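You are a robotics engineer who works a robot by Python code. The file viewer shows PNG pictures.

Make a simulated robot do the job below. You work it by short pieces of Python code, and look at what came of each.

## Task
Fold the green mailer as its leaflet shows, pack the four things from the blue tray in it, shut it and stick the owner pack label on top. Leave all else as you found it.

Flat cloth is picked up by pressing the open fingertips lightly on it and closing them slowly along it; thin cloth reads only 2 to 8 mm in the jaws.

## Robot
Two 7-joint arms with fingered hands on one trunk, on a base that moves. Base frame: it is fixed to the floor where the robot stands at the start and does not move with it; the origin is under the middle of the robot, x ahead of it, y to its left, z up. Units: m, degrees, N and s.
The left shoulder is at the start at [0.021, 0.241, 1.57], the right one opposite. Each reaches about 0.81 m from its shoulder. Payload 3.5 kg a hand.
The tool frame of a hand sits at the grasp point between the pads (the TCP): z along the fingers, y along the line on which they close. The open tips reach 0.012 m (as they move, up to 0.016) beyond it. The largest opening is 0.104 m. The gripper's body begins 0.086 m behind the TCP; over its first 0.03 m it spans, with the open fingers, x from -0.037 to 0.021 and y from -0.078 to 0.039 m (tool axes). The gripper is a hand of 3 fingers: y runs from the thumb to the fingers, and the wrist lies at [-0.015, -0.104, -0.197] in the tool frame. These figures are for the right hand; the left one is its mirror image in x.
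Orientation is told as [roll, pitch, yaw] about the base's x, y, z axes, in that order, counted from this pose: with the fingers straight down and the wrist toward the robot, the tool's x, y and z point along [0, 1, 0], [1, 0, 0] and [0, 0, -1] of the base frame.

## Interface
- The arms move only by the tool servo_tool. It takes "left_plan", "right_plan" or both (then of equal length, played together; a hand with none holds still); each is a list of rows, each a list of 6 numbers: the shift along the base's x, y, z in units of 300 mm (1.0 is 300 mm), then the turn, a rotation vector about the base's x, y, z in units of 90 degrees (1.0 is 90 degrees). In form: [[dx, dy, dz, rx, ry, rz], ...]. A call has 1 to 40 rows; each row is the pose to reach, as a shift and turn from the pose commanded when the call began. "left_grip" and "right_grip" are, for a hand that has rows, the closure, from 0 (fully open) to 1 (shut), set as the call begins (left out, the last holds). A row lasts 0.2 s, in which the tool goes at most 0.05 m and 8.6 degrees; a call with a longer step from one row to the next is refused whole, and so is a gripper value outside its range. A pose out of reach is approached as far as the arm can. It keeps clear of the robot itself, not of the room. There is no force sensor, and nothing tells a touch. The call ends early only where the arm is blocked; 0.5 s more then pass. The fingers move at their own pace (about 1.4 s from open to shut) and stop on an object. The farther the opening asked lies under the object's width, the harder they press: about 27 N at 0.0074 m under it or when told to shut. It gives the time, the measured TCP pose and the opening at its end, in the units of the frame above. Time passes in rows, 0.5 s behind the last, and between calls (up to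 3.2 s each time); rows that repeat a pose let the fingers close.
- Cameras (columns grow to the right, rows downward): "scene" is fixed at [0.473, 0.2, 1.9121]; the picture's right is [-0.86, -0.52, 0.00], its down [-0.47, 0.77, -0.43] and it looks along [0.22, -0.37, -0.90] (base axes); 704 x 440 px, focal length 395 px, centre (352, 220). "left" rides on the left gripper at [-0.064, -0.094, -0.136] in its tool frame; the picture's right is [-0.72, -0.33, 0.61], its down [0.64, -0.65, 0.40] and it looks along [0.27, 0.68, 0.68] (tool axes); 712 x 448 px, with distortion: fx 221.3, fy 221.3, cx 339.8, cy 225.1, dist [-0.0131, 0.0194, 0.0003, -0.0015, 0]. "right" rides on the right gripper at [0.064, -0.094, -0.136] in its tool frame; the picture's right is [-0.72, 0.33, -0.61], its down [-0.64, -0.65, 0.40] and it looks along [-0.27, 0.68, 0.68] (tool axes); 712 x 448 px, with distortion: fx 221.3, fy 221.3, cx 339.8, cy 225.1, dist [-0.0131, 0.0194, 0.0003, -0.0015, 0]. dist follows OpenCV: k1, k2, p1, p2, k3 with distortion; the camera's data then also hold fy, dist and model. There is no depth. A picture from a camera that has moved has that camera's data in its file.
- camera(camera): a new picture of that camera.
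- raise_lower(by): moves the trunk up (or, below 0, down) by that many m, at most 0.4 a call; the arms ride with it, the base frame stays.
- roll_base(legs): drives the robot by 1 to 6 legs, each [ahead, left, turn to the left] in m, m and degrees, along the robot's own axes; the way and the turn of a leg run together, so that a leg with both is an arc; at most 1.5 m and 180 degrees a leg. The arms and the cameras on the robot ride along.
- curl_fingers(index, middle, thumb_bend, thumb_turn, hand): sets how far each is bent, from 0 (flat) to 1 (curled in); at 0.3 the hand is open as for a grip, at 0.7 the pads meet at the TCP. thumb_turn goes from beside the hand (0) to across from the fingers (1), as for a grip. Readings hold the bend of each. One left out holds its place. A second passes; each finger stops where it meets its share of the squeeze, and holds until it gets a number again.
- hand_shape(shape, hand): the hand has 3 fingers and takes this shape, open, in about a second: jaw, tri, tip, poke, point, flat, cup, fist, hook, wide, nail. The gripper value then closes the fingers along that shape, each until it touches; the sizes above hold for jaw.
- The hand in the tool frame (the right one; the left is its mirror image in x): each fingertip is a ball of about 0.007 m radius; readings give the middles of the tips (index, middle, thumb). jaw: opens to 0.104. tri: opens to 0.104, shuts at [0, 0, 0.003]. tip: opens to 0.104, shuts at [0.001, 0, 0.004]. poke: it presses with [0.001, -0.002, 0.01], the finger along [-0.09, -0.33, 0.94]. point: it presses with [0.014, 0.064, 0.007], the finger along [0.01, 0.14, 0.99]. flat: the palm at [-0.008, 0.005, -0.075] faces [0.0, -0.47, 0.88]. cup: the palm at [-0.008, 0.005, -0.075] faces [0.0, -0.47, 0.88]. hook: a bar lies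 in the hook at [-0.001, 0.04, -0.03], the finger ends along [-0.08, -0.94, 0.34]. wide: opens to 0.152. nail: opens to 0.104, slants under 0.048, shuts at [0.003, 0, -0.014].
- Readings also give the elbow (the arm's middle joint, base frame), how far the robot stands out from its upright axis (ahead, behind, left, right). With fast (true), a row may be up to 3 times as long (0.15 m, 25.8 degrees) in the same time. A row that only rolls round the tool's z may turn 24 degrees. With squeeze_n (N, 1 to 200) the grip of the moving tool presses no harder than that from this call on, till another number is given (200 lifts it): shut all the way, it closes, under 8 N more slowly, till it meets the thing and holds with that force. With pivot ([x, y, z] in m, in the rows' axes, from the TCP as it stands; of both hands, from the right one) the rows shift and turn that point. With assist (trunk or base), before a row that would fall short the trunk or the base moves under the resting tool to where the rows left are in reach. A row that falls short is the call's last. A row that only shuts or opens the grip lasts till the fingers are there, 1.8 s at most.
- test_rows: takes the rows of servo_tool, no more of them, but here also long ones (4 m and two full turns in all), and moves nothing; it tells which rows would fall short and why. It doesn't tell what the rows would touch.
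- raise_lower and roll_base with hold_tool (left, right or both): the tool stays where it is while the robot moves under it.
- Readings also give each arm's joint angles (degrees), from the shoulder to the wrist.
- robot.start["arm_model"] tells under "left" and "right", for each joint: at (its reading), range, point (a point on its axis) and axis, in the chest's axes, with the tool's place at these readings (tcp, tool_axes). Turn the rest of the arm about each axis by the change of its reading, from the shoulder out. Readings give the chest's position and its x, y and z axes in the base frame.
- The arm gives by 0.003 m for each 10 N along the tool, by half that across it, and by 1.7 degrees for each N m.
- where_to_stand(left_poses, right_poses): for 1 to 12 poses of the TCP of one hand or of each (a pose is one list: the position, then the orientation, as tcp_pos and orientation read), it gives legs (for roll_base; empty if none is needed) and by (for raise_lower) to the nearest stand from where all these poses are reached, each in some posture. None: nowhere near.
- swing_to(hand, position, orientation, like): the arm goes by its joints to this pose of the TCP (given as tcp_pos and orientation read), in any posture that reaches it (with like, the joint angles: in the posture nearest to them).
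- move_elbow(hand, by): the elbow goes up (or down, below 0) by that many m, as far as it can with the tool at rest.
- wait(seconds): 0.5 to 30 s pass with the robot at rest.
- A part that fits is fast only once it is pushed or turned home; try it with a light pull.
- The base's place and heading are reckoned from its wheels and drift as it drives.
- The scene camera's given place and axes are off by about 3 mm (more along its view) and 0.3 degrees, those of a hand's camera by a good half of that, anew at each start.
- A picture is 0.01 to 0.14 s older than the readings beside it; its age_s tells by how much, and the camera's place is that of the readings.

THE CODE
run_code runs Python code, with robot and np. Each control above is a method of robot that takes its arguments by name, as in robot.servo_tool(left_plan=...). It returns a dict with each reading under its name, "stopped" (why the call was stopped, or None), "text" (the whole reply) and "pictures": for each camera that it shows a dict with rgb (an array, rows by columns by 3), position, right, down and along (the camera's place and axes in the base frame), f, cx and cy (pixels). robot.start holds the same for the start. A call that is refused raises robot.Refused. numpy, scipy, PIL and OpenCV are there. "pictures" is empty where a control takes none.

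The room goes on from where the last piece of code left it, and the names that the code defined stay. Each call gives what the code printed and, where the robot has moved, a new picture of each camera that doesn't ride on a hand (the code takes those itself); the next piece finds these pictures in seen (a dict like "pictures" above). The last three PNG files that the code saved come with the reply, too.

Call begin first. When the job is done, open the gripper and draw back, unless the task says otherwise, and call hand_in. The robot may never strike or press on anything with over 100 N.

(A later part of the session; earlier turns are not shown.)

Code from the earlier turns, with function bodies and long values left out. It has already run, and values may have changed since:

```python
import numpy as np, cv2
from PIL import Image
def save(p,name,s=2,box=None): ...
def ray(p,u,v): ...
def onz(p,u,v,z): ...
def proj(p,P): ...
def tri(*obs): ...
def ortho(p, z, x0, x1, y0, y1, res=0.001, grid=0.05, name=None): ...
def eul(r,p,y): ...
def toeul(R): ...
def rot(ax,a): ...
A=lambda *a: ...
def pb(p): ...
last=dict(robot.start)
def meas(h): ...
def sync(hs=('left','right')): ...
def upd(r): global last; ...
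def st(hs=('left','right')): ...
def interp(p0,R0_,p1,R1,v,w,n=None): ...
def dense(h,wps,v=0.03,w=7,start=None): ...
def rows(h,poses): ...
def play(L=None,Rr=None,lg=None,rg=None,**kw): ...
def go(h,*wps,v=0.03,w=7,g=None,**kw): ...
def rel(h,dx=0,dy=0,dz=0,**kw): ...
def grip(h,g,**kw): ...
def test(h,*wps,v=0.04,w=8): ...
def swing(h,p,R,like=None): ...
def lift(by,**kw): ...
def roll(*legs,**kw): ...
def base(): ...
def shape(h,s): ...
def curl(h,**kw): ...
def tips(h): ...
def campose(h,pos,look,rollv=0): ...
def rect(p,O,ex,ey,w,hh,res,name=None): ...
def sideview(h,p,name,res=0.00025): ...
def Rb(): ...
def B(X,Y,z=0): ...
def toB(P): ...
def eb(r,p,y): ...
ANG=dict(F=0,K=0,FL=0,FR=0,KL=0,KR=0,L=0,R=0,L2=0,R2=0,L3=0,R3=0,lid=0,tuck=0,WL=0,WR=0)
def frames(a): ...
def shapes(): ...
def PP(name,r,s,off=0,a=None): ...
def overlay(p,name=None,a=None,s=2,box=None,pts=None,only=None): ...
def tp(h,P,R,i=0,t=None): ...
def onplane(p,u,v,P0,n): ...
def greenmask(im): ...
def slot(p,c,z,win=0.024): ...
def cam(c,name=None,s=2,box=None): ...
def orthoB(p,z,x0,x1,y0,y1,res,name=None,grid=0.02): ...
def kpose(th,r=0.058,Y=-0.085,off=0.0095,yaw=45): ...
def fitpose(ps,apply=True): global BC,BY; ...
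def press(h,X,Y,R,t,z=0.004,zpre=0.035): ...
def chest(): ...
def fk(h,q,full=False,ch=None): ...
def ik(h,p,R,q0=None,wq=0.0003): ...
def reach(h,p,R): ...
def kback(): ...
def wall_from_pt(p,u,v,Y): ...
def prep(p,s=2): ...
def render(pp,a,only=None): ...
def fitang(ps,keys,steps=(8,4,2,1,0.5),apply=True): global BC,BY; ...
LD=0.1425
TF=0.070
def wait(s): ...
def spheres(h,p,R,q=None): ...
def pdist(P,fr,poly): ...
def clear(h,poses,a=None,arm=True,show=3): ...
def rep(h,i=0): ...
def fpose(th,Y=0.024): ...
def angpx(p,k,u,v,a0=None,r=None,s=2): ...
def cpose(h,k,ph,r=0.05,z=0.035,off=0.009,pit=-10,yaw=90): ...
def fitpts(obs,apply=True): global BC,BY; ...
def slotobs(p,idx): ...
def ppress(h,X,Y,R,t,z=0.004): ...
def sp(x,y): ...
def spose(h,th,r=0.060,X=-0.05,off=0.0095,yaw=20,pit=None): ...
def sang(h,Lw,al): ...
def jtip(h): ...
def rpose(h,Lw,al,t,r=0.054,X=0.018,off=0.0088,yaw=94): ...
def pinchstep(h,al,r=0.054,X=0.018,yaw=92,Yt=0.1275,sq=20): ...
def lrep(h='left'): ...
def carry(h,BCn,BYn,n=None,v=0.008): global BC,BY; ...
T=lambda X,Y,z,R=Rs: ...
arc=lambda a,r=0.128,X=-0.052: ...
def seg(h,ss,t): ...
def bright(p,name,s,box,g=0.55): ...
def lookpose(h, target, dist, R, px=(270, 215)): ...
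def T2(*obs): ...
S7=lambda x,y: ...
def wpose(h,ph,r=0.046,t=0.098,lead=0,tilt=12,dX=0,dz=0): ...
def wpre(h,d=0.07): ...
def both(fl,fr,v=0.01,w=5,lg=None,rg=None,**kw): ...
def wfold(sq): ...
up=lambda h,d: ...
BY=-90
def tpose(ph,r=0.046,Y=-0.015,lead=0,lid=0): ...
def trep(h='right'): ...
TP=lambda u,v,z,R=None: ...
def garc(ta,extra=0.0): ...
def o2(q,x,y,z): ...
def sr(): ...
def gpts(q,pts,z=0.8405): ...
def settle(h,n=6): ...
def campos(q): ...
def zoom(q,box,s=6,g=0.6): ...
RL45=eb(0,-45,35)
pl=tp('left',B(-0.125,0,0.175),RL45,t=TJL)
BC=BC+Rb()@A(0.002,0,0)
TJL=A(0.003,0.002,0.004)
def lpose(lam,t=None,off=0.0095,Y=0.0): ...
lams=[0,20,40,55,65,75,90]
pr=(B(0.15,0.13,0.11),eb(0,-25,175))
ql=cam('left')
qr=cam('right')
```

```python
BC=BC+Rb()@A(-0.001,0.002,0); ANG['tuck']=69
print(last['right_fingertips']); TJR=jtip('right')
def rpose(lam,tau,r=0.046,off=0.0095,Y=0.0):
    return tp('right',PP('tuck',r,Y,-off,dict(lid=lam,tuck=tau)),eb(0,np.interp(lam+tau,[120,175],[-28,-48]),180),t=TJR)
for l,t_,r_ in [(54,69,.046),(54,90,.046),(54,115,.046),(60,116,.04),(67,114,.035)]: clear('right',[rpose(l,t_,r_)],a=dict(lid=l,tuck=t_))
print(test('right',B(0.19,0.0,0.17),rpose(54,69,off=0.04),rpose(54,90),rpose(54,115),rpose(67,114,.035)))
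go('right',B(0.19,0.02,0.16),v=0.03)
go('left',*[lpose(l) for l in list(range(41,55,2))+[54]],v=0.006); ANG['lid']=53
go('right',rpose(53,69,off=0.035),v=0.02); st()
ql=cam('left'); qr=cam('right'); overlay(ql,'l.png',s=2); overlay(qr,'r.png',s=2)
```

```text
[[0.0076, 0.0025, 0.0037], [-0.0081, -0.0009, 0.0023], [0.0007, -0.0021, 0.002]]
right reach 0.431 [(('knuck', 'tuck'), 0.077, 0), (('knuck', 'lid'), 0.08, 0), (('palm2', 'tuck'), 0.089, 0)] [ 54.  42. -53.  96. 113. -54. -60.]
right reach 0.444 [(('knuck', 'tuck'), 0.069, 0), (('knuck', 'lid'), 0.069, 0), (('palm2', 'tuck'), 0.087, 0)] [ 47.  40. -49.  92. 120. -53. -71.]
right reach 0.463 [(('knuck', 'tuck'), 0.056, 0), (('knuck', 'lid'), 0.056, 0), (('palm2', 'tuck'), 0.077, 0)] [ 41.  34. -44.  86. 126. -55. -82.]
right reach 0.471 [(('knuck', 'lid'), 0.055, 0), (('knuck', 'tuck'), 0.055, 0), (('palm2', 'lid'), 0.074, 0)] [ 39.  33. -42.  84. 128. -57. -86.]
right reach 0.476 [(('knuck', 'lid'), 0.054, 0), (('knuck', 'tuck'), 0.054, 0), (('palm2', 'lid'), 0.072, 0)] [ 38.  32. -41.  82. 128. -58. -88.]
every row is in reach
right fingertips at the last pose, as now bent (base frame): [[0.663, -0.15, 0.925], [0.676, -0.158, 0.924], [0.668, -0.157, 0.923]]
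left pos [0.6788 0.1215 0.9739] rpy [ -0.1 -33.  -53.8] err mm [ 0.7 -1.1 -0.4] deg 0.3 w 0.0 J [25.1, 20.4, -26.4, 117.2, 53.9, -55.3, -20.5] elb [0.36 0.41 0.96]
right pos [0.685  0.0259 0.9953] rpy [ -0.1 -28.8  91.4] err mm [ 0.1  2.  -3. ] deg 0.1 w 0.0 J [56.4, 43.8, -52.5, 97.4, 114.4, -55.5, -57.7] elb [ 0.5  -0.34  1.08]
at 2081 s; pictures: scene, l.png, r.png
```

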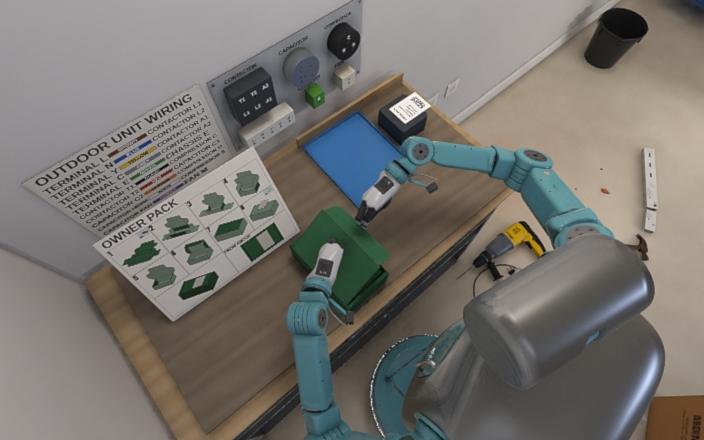

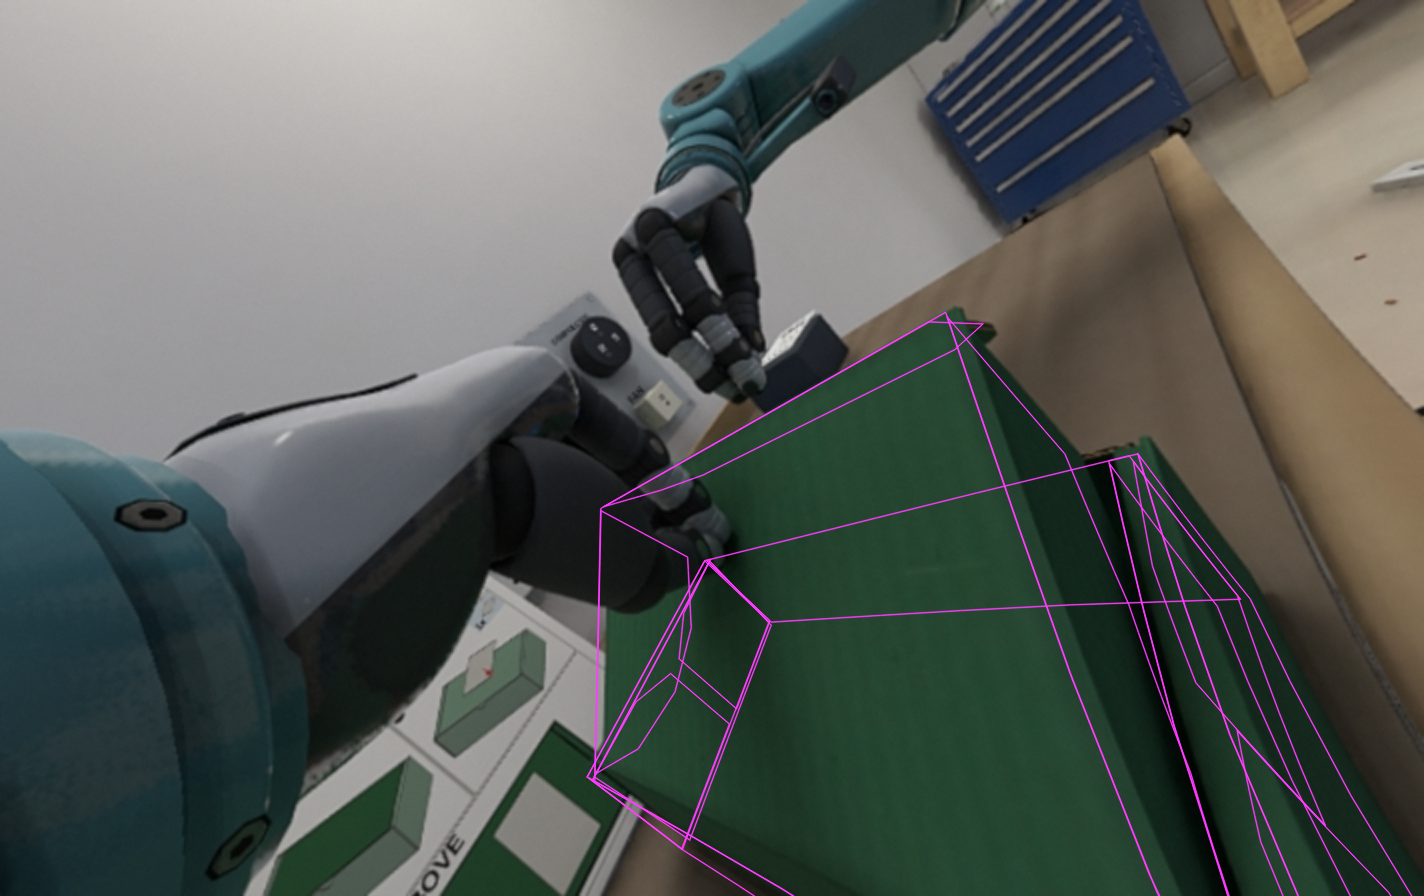

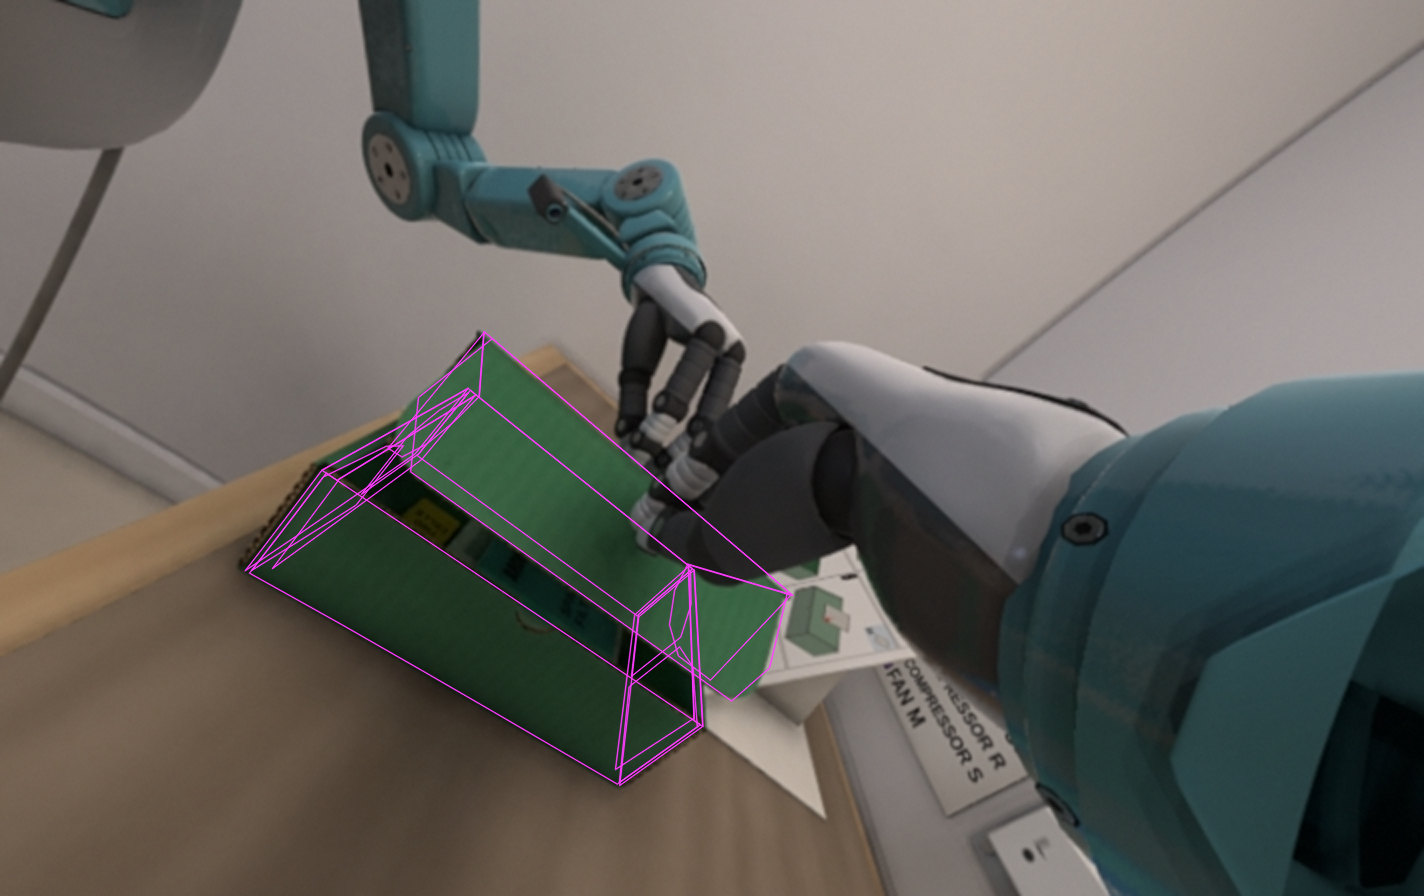

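```python
BC=BC+Rb()@A(0.001,-0.002,0)
go('right',rpose(53,66),v=0.01)
go('right',*[rpose(53,t_) for t_ in range(70,118,3)],v=0.006); st()
ANG['tuck']=115
ql=cam('left'); qr=cam('right'); overlay(ql,'l.png',s=2); overlay(qr,'r.png',s=3,box=(120,100,450,420)); Image.fromarray(zoom(qr,(120,100,450,420),3)).save('r2.png')
```

```text
left pos [0.6788 0.1212 0.9739] rpy [ -0.1 -33.  -53.8] err mm [ 0.7 -1.4 -0.4] deg 0.3 w 0.0 J [25.2, 20.4, -26.4, 117.3, 53.9, -55.4, -20.4] elb [0.36 0.42 0.95]
right pos [0.6822 0.0594 0.9487] rpy [ -0.2 -45.5  91.7] err mm [ 0.2 -1.6 -0.6] deg 0.3 w 0.0 J [41.9, 35.0, -45.2, 86.8, 127.0, -54.3, -82.0] elb [ 0.47 -0.31  1.03]
at 2086 s; pictures: scene, l.png, r.png, r2.png
```

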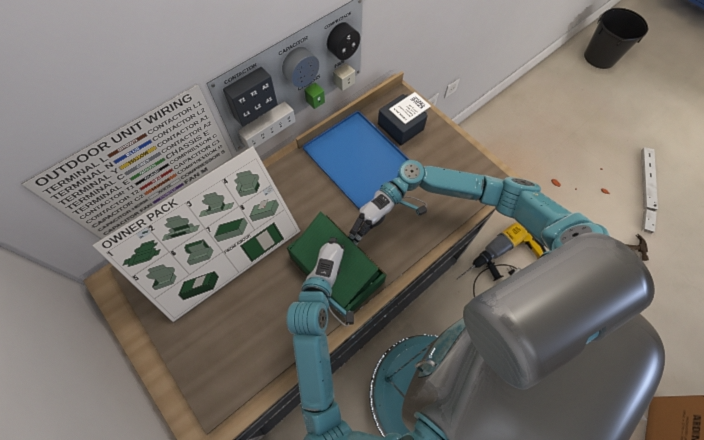

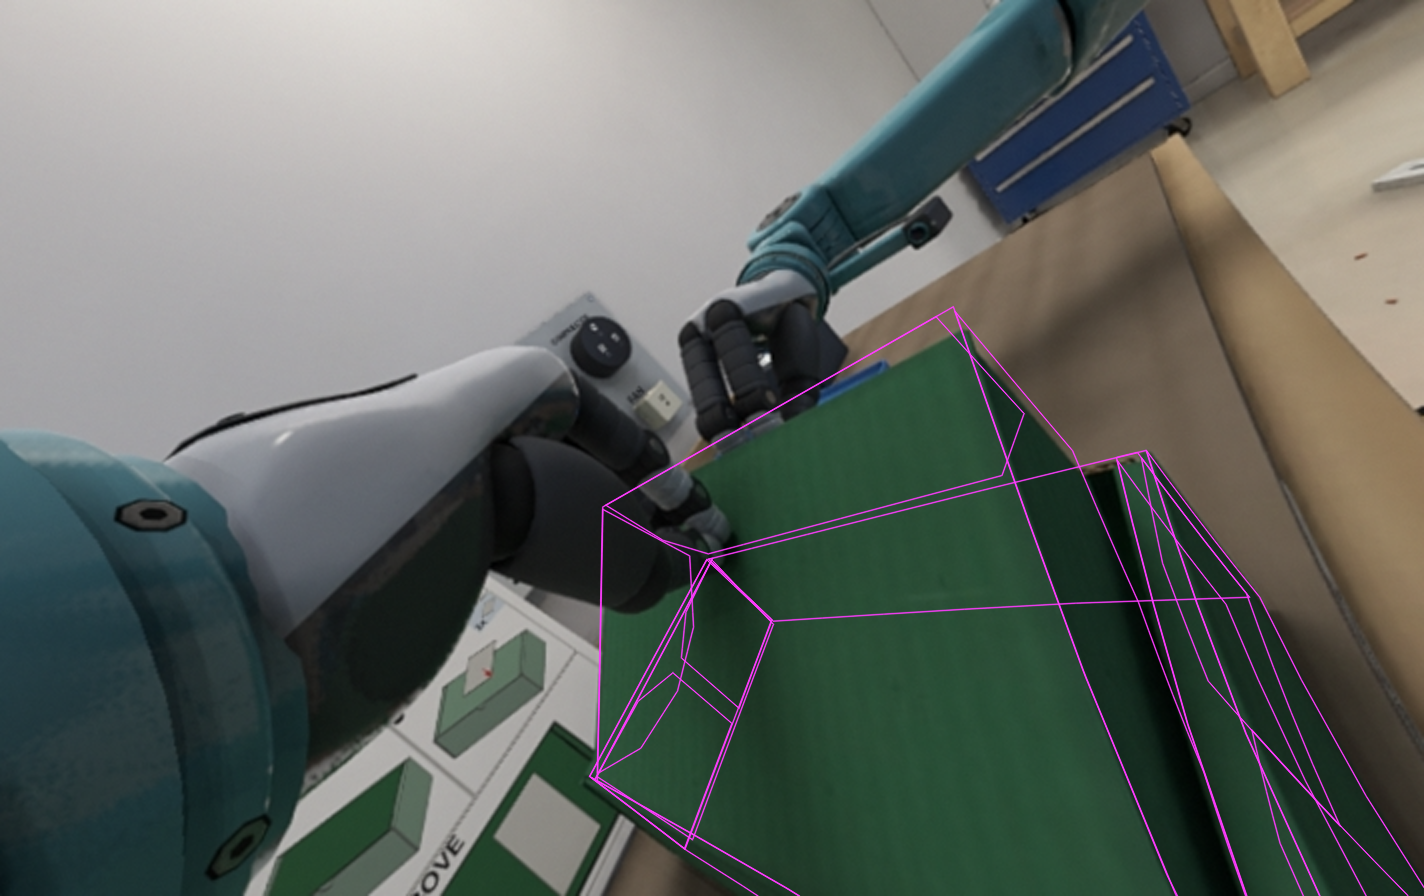

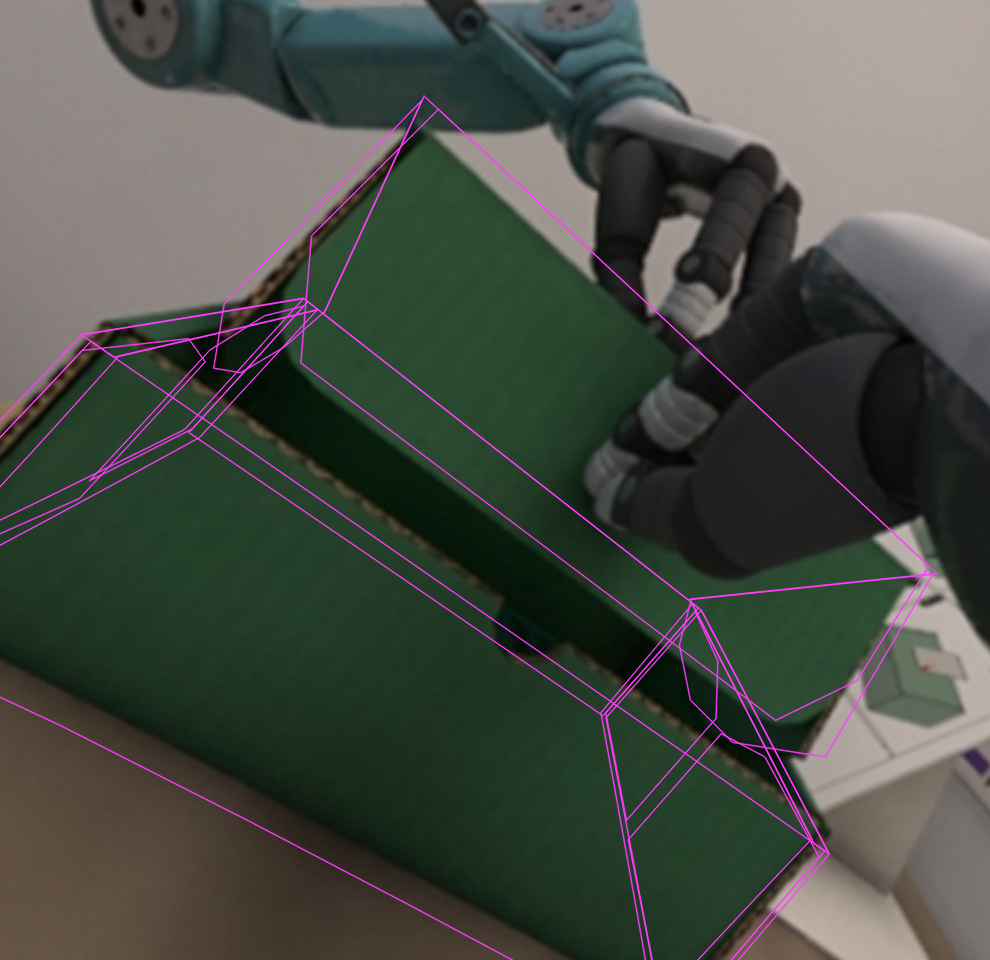

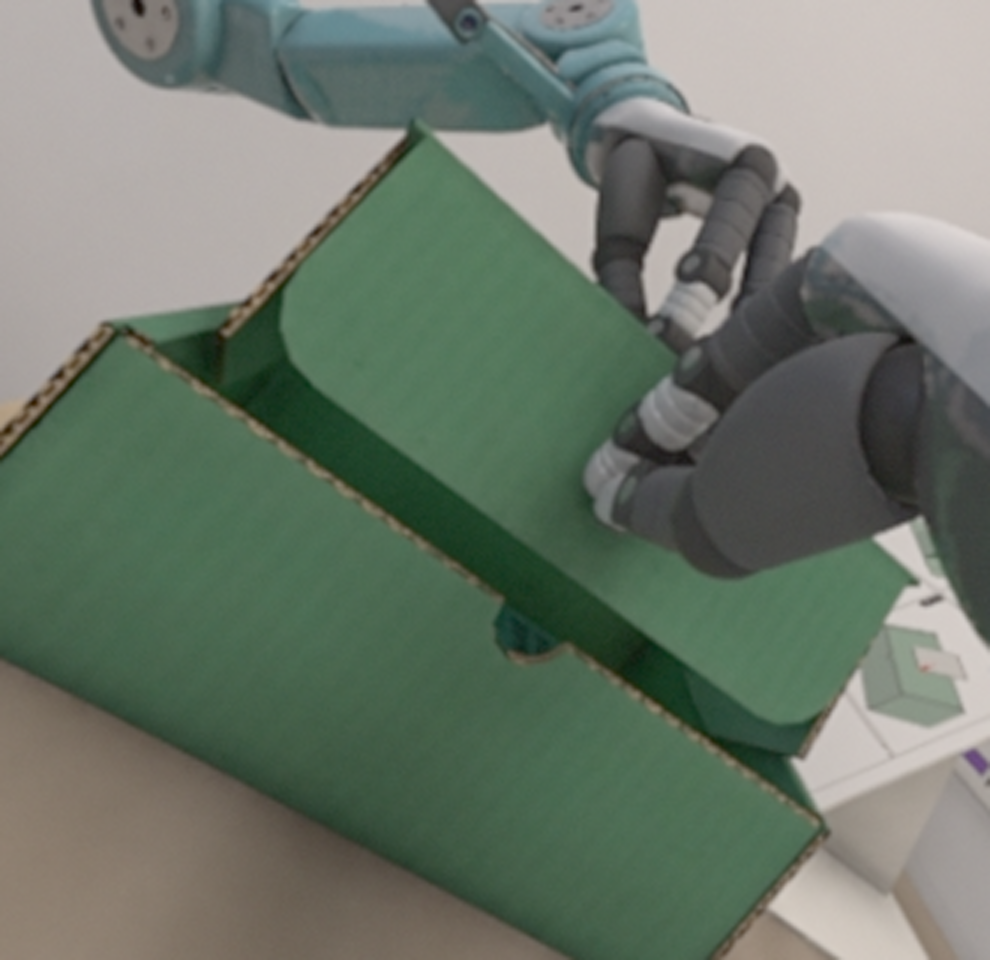

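```python
from scipy.optimize import least_squares
def fitbox(obs,lines=(),free=('x','y','yaw','lid','tuck'),apply=True):
    global BC,BY
    BC0,BY0,A0=BC.copy(),BY,dict(ANG)
    def setp(v):
        global BC,BY
        d=dict(zip(free,v)); BY=BY0; off=Rb()@A(d.get('x',0)/1000,d.get('y',0)/1000,0); BC=BC0+off; BY=BY0+d.get('yaw',0)
        for k in ('lid','tuck'): ANG[k]=A0[k]+d.get(k,0)
    def pt(sp_): return B(*sp_) if not isinstance(sp_[0],str) else PP(*sp_)
    def res(v):
        setp(v); r=[]
        for pic,xy,sp_ in obs: r+=list(proj(pic,pt(sp_))-np.array(xy))
        for pic,xy,s0,s1 in lines:
            uv=proj(pic,np.linspace(pt(s0),pt(s1),60)); d=np.linalg.norm(uv-np.array(xy),axis=1); i=min(max(int(np.nanargmin(d)),1),58); t=uv[i+1]-uv[i-1]; t/=np.linalg.norm(t); e=np.array(xy)-uv[i]; r.append(t[0]*e[1]-t[1]*e[0])
        return np.array(r)
    s=least_squares(res,np.zeros(len(free)),diff_step=None,x_scale=1.0,method='lm'); setp(s.x)
    print(dict(zip(free,s.x.round(1))),'lid',round(ANG['lid'],1),'tuck',round(ANG['tuck'],1),'res',s.fun.round(1))
    if not apply: BC,BY=BC0,BY0; ANG.update(A0)
c3=lambda x,y,o=(120,100),s=3:(o[0]+x/s-0.33,o[1]+y/s-0.33); c2=lambda x,y:(x/2-0.25,y/2-0.25)
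obs=[(qr,c3(107,323),(0.0735,-0.1187,0.074)),(qr,c3(829,833),(0.0735,0.1187,0.074)),(qr,c3(415,120),('lid',LD+0.001,-0.109,-0.0015)),(qr,c3(918,580),('lid',LD+0.001,0.109,-0.0015)),(ql,c2(968,328),('lid',LD+0.001,-0.109,-0.0015)),(ql,c2(1150,453),(0.0735,-0.1187,0.074))]
lines=[(qr,c3(400,452),('tuck',TF,-0.08,-0.0015),('tuck',TF,0.08,-0.0015)),(qr,c3(700,680),('tuck',TF,-0.08,-0.0015),('tuck',TF,0.08,-0.0015)),(qr,c3(0,660),(0.0735,-0.118,0),(0.0735,0.118,0)),(qr,c3(570,958),(0.0735,-0.118,0),(0.0735,0.118,0))]
fitbox(obs,lines)
print('tuck tip',toB(PP('tuck',TF,0,-0.0015)).round(4),'rtip',toB(tips('right')).round(4),'ltip',toB(tips('left')).round(4))
overlay(qr,'r.png',s=3,box=(120,100,450,420))
```

```text
{'x': np.float64(-10.0), 'y': np.float64(0.6), 'yaw': np.float64(0.7), 'lid': np.float64(3.7), 'tuck': np.float64(8.3)} lid 56.7 tuck 123.3 res [-1.6  2.7 -2.8 -0.8 -1.9 -1.8  0.6  0.7 -1.   0.2  0.1  5.7 -0.8  0.9
 -2.6 -1.5]
tuck tip [ 0.0486 -0.      0.0821] rtip [[ 0.0705 -0.0092  0.1169]
 [ 0.074   0.0065  0.1155]
 [ 0.075  -0.0023  0.1148]] ltip [[ 0.0183 -0.0058  0.1413]
 [ 0.0086  0.008   0.1406]
 [ 0.0102 -0.0034  0.1388]]
at 2086 s; pictures: r.png
```

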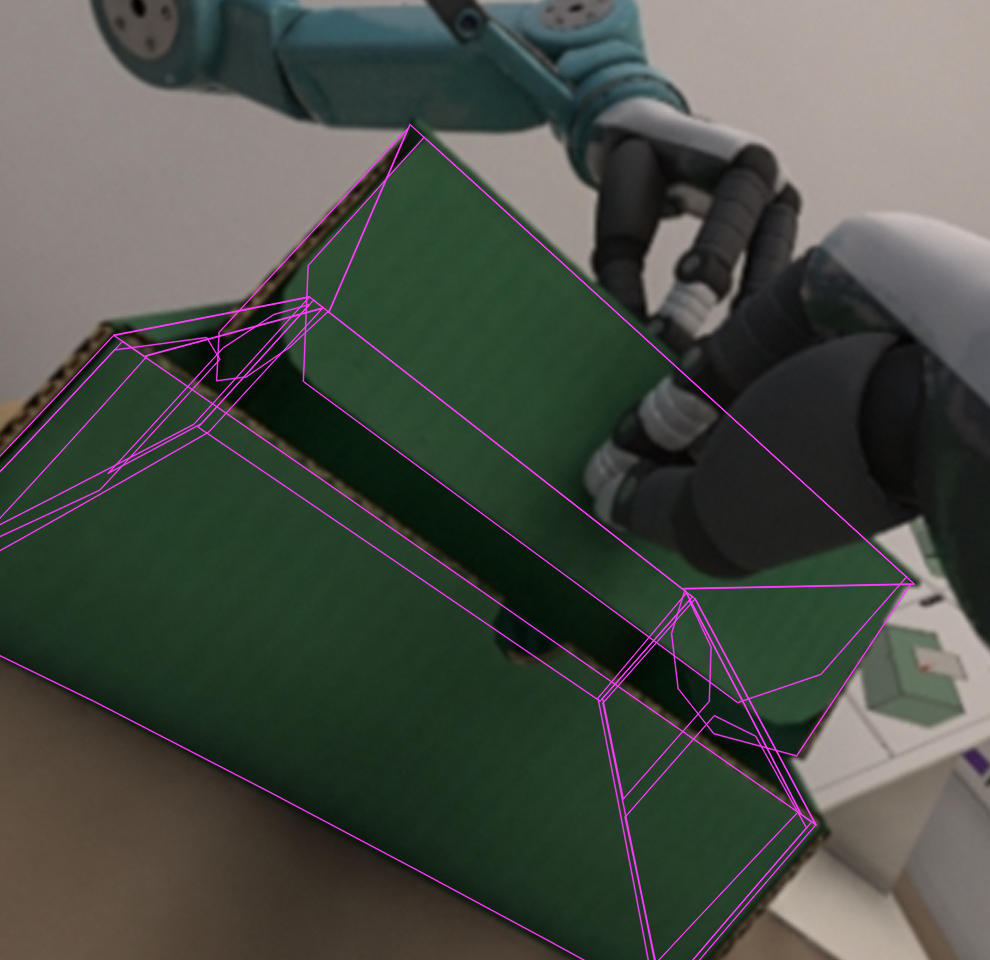

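```python
fitbox(obs,lines[2:],free=('x','y','yaw','lid'))
def tau_from_tip():
    T=toB(tips('right')); best=[]
    for t_ in np.arange(60,140,0.5):
        O,e,h,n=frames({**ANG,'tuck':t_})['tuck']; best.append((abs(((T-O)@(-n)).min()-0.009),t_))
    t_=min(best)[1]; ANG['tuck']=t_; O,e,h,n=frames(ANG)['tuck']
    print('tau',t_,'r',((T-O)@e).round(3),'outer tip',toB(PP('tuck',0.067,0,-0.0015)).round(4))
tau_from_tip()
Rt=eb(0,-46,180)
go('right',tp('right',B(0.074,-0.001,0.105),Rt,t=TJR),tp('right',B(0.072,-0.001,0.096),Rt,t=TJR),tp('right',B(0.0655,-0.001,0.094),Rt,t=TJR),v=0.003); st()
tau_from_tip()
ql=cam('left'); qr=cam('right'); overlay(ql,'l.png',s=2); overlay(qr,'r.png',s=3,box=(120,100,450,420)); Image.fromarray(zoom(qr,(120,100,450,420),3)).save('r2.png')
```

```text
{'x': np.float64(-0.0), 'y': np.float64(-0.0), 'yaw': np.float64(0.0), 'lid': np.float64(0.0)} lid 56.7 tuck 123.3 res [-1.6  2.7 -2.8 -0.9 -1.9 -1.8  0.6  0.7 -1.   0.2  0.1  5.7 -2.6 -1.4]
tau 102.0 r [0.041 0.044 0.045] outer tip [0.0729 0.     0.0902]
left pos [0.6777 0.1213 0.9745] rpy [ -0.1 -33.  -53.8] err mm [-0.4 -1.3  0.2] deg 0.3 w 0.0 J [25.2, 20.4, -26.4, 117.3, 53.9, -55.4, -20.4] elb [0.36 0.42 0.95]
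right pos [0.6816 0.0659 0.9249] rpy [  0.5 -45.9  91.5] err mm [-0.7 -0.3 -1.6] deg 0.4 w 0.0 J [40.4, 32.2, -44.9, 82.5, 127.0, -55.8, -85.7] elb [ 0.47 -0.3   1.01]
tau 115.5 r [0.061 0.063 0.063] outer tip [ 0.0577 -0.      0.0859]
at 2089 s; pictures: scene, l.png, r.png, r2.png
```

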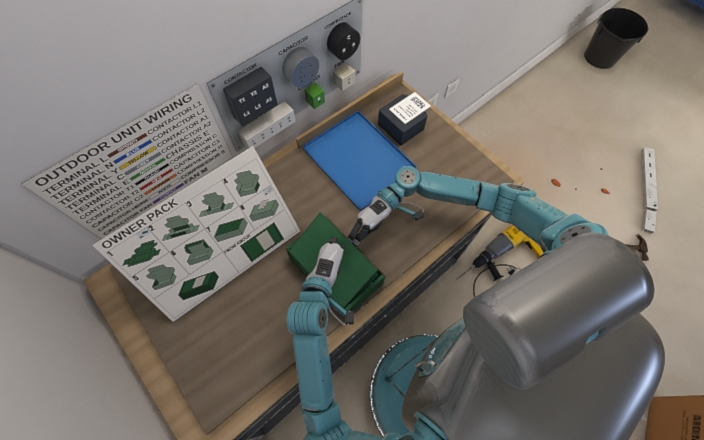

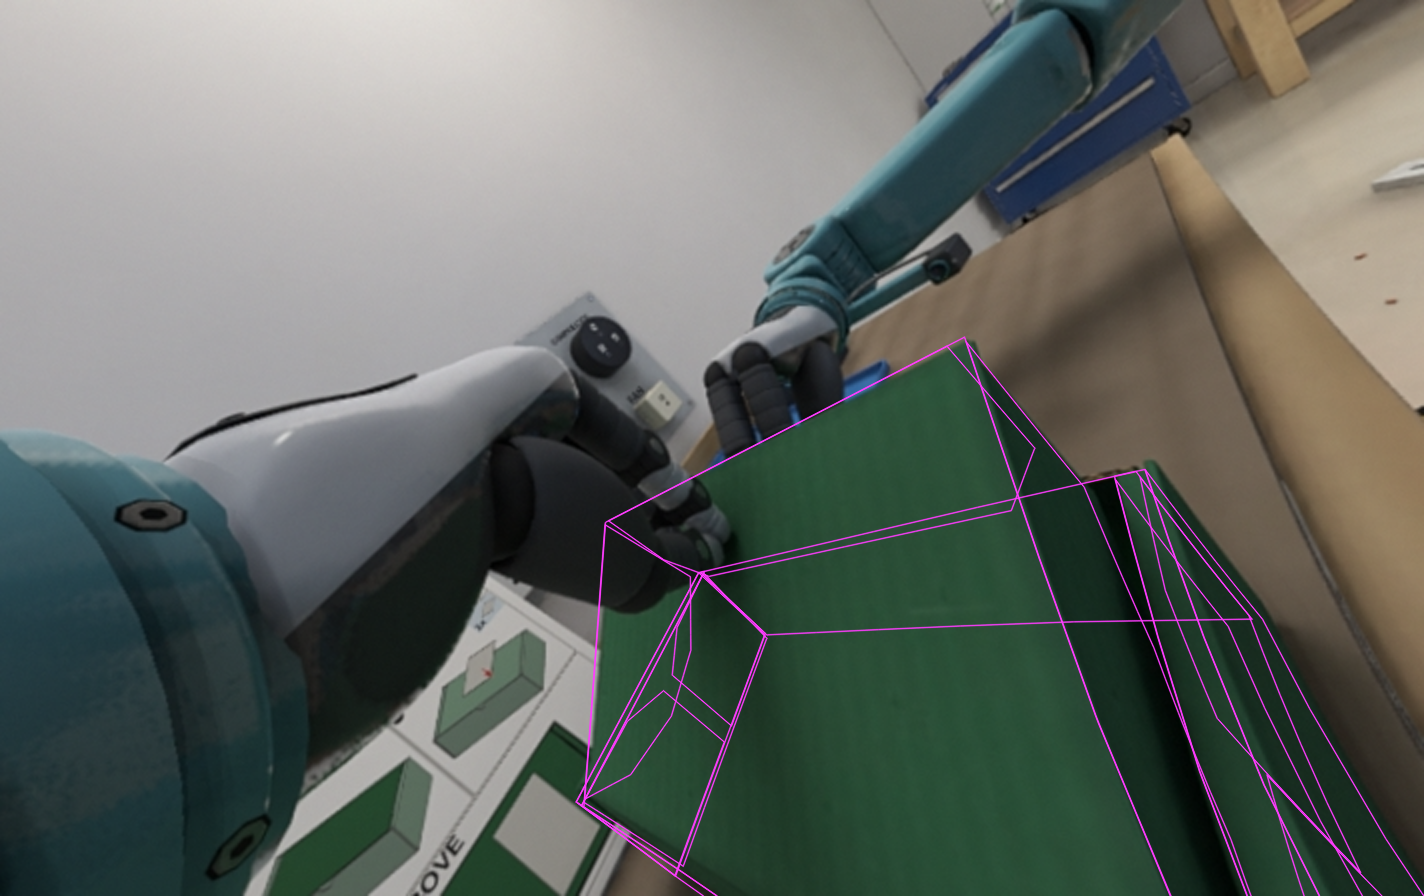

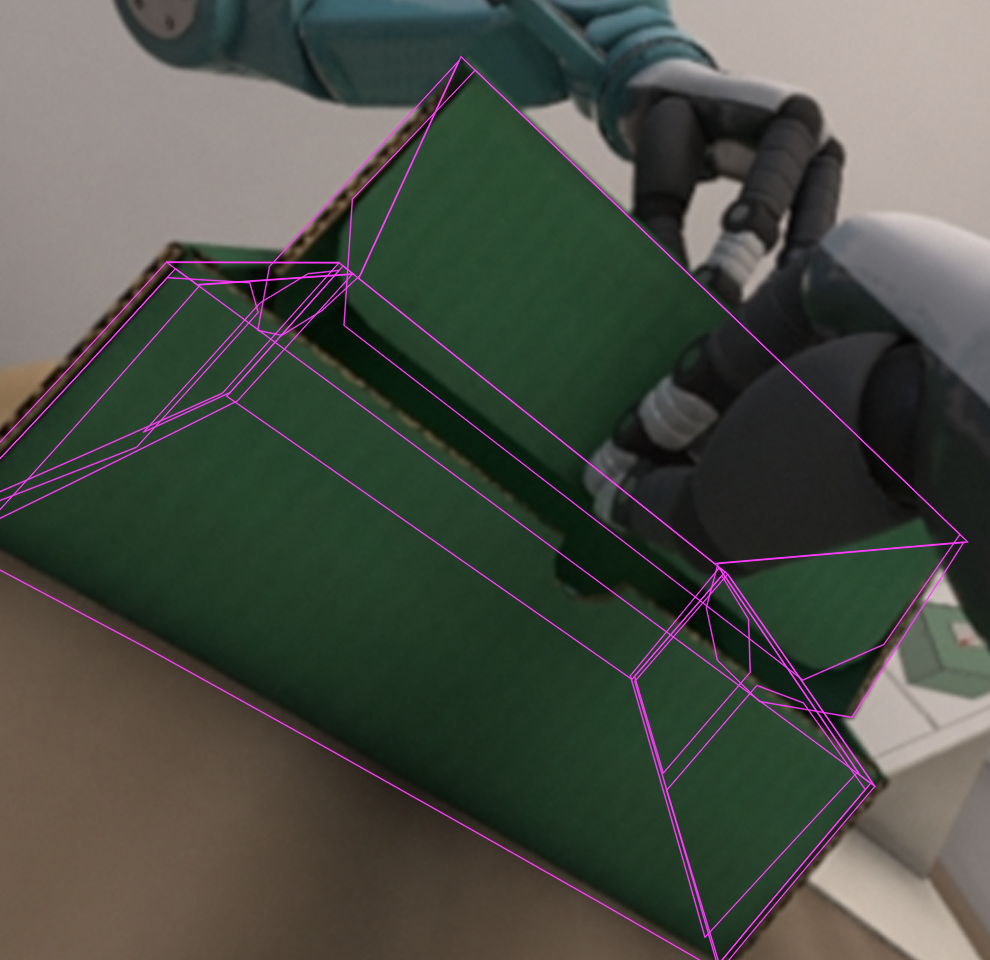

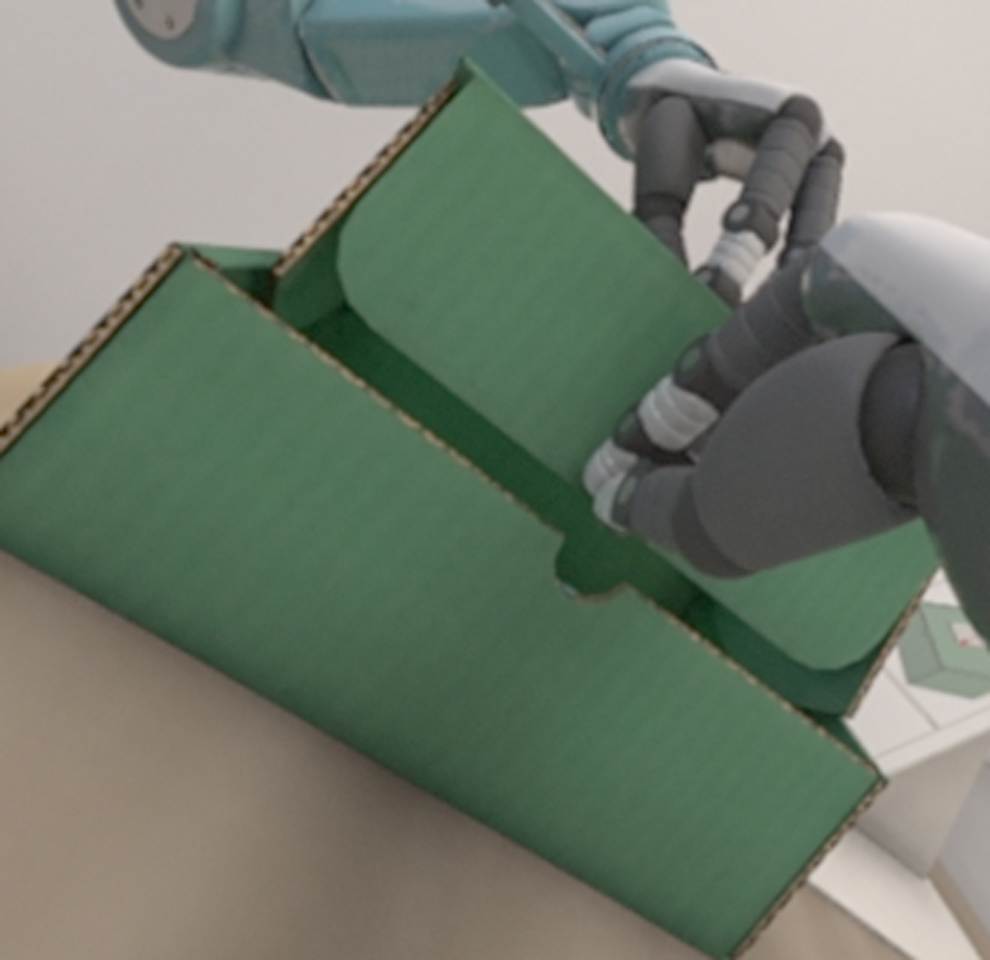

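```python
TF=0.065
T=toB(tips('left')); O,e,h,n=frames(ANG)['lid']; print('left t',((T-O)@e).round(4),'off',((T-O)@(-n)).round(4))
L_=[];R_=[]
for l,x in zip([58,59.5,61,62.5,64,65.5,67,68],[0.0665,0.0675,0.0685,0.069,0.0695,0.071,0.073,0.075]):
    L_.append(lpose(l,t=0.106,off=0.0095)); R_.append(tp('right',B(x,-0.001,0.093),Rt,t=TJR))
play(L=L_,Rr=R_); st(); ANG['lid']=67.5; tau_from_tip()
ql=cam('left'); qr=cam('right'); overlay(ql,'l.png',s=2); Image.fromarray(zoom(qr,(120,100,450,420),3)).save('r2.png')
```

```text
left t [0.1126 0.1042 0.1045] off [0.0073 0.012  0.0096]
left pos [0.6775 0.1126 0.9573] rpy [ -0.1 -27.9 -52.8] err mm [ 0.2 -0.2  1.2] deg 0.1 w 0.0 J [26.7, 18.4, -29.1, 115.9, 48.2, -59.3, -16.5] elb [0.37 0.41 0.96]
right pos [0.682  0.0553 0.9252] rpy [  0.6 -45.9  91.5] err mm [-0.6 -1.3 -0.3] deg 0.4 w 0.0 J [39.9, 33.1, -44.1, 82.4, 127.4, -56.9, -86.2] elb [ 0.46 -0.3   1.01]
tau 102.5 r [0.037 0.04  0.039] outer tip [ 0.0728 -0.      0.0628]
at 2091 s; pictures: scene, l.png, r2.png
```

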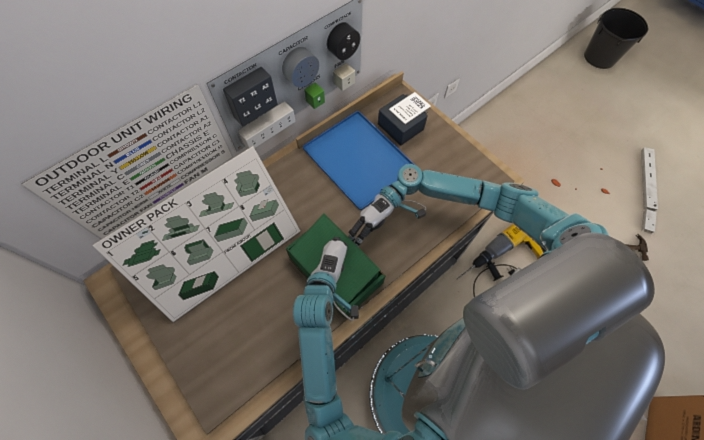

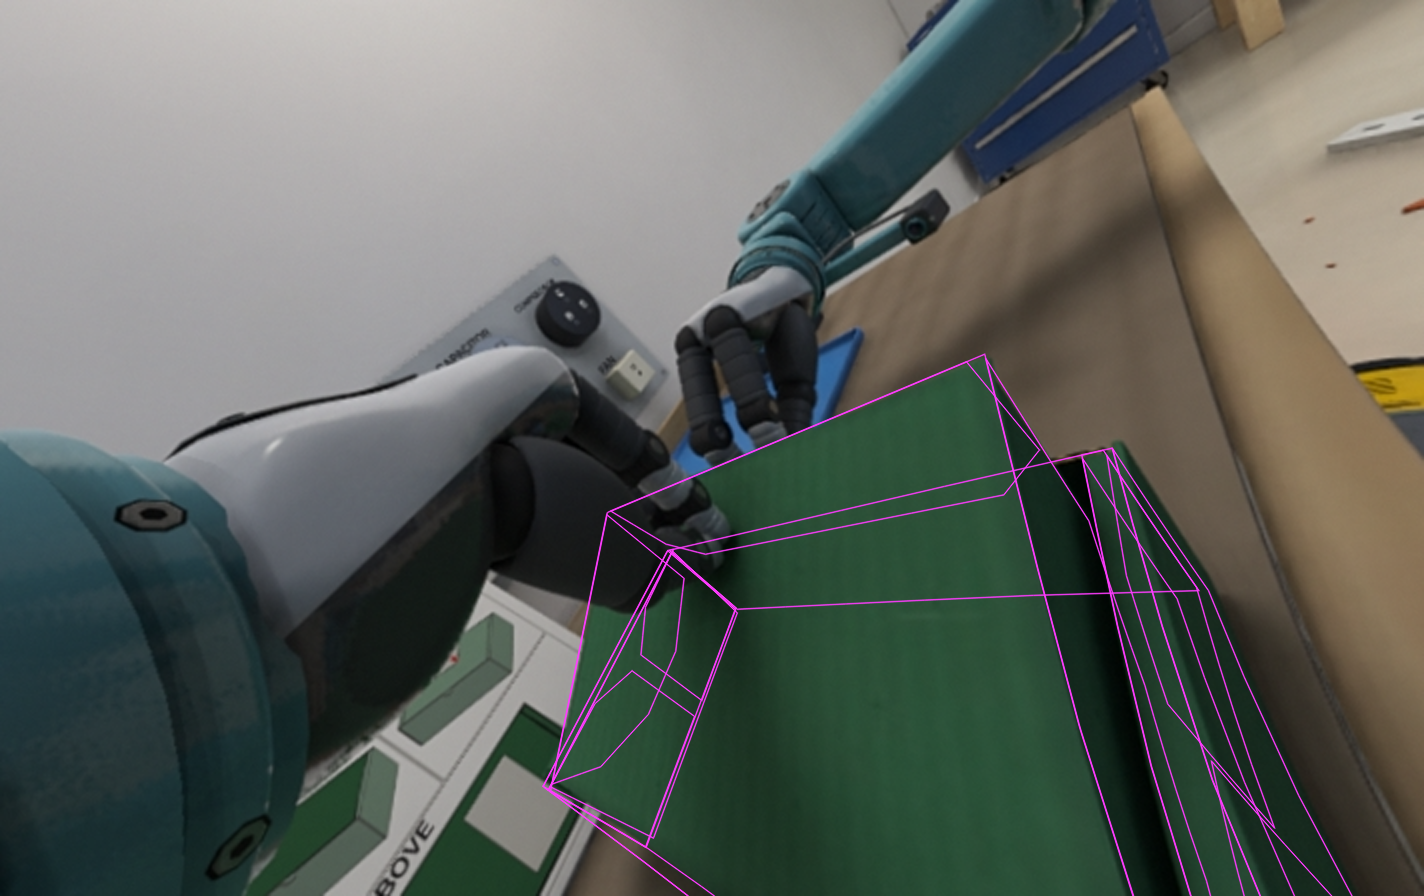

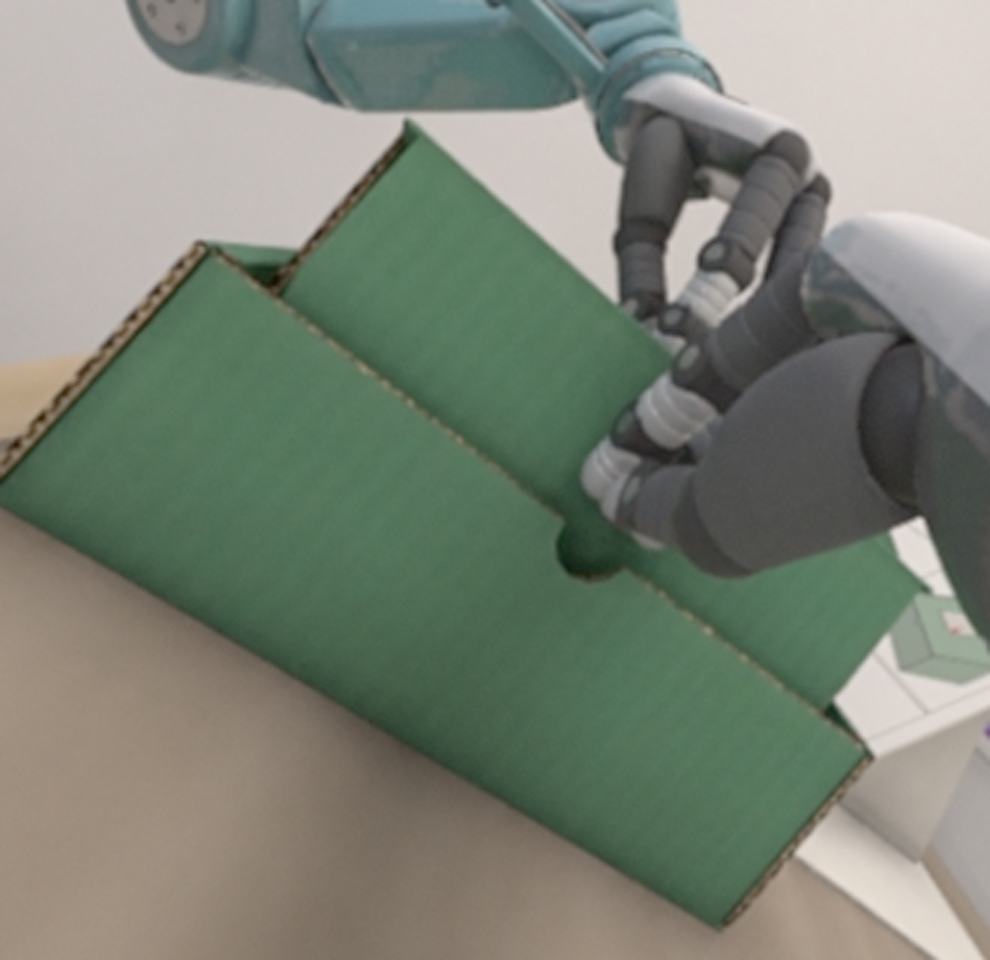

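```python
go('right',tp('right',B(0.095,-0.001,0.095),Rt,t=TJR),v=0.006)
go('left',*[lpose(l,t=np.interp(l,[68,90],[0.106,0.115]),off=0.0095) for l in range(70,91,2)],v=0.005); st('left')
print(toB(tips('left')).round(4))
ANG.update(lid=90,tuck=90)
go('right',tp('right',B(0.12,-0.001,0.10),Rt,t=TJR),v=0.01)
ql=cam('left'); qr=cam('right'); overlay(ql,'l.png',s=2,only=['lid','F','K','L','R']); Image.fromarray(zoom(qr,(120,100,450,420),3)).save('r2.png')
```

```text
left pos [0.6776 0.0924 0.917 ] rpy [ -0.1 -20.1 -52.9] err mm [-0.7  0.2 -0.6] deg 0.1 w 0.0 J [29.0, 14.4, -34.6, 109.8, 41.3, -62.9, -14.2] elb [0.38 0.38 0.96]
[[ 0.0474 -0.0082  0.0827]
 [ 0.0368  0.0053  0.0832]
 [ 0.0387 -0.0057  0.0825]]
at 2096 s; pictures: scene, l.png, r2.png
```

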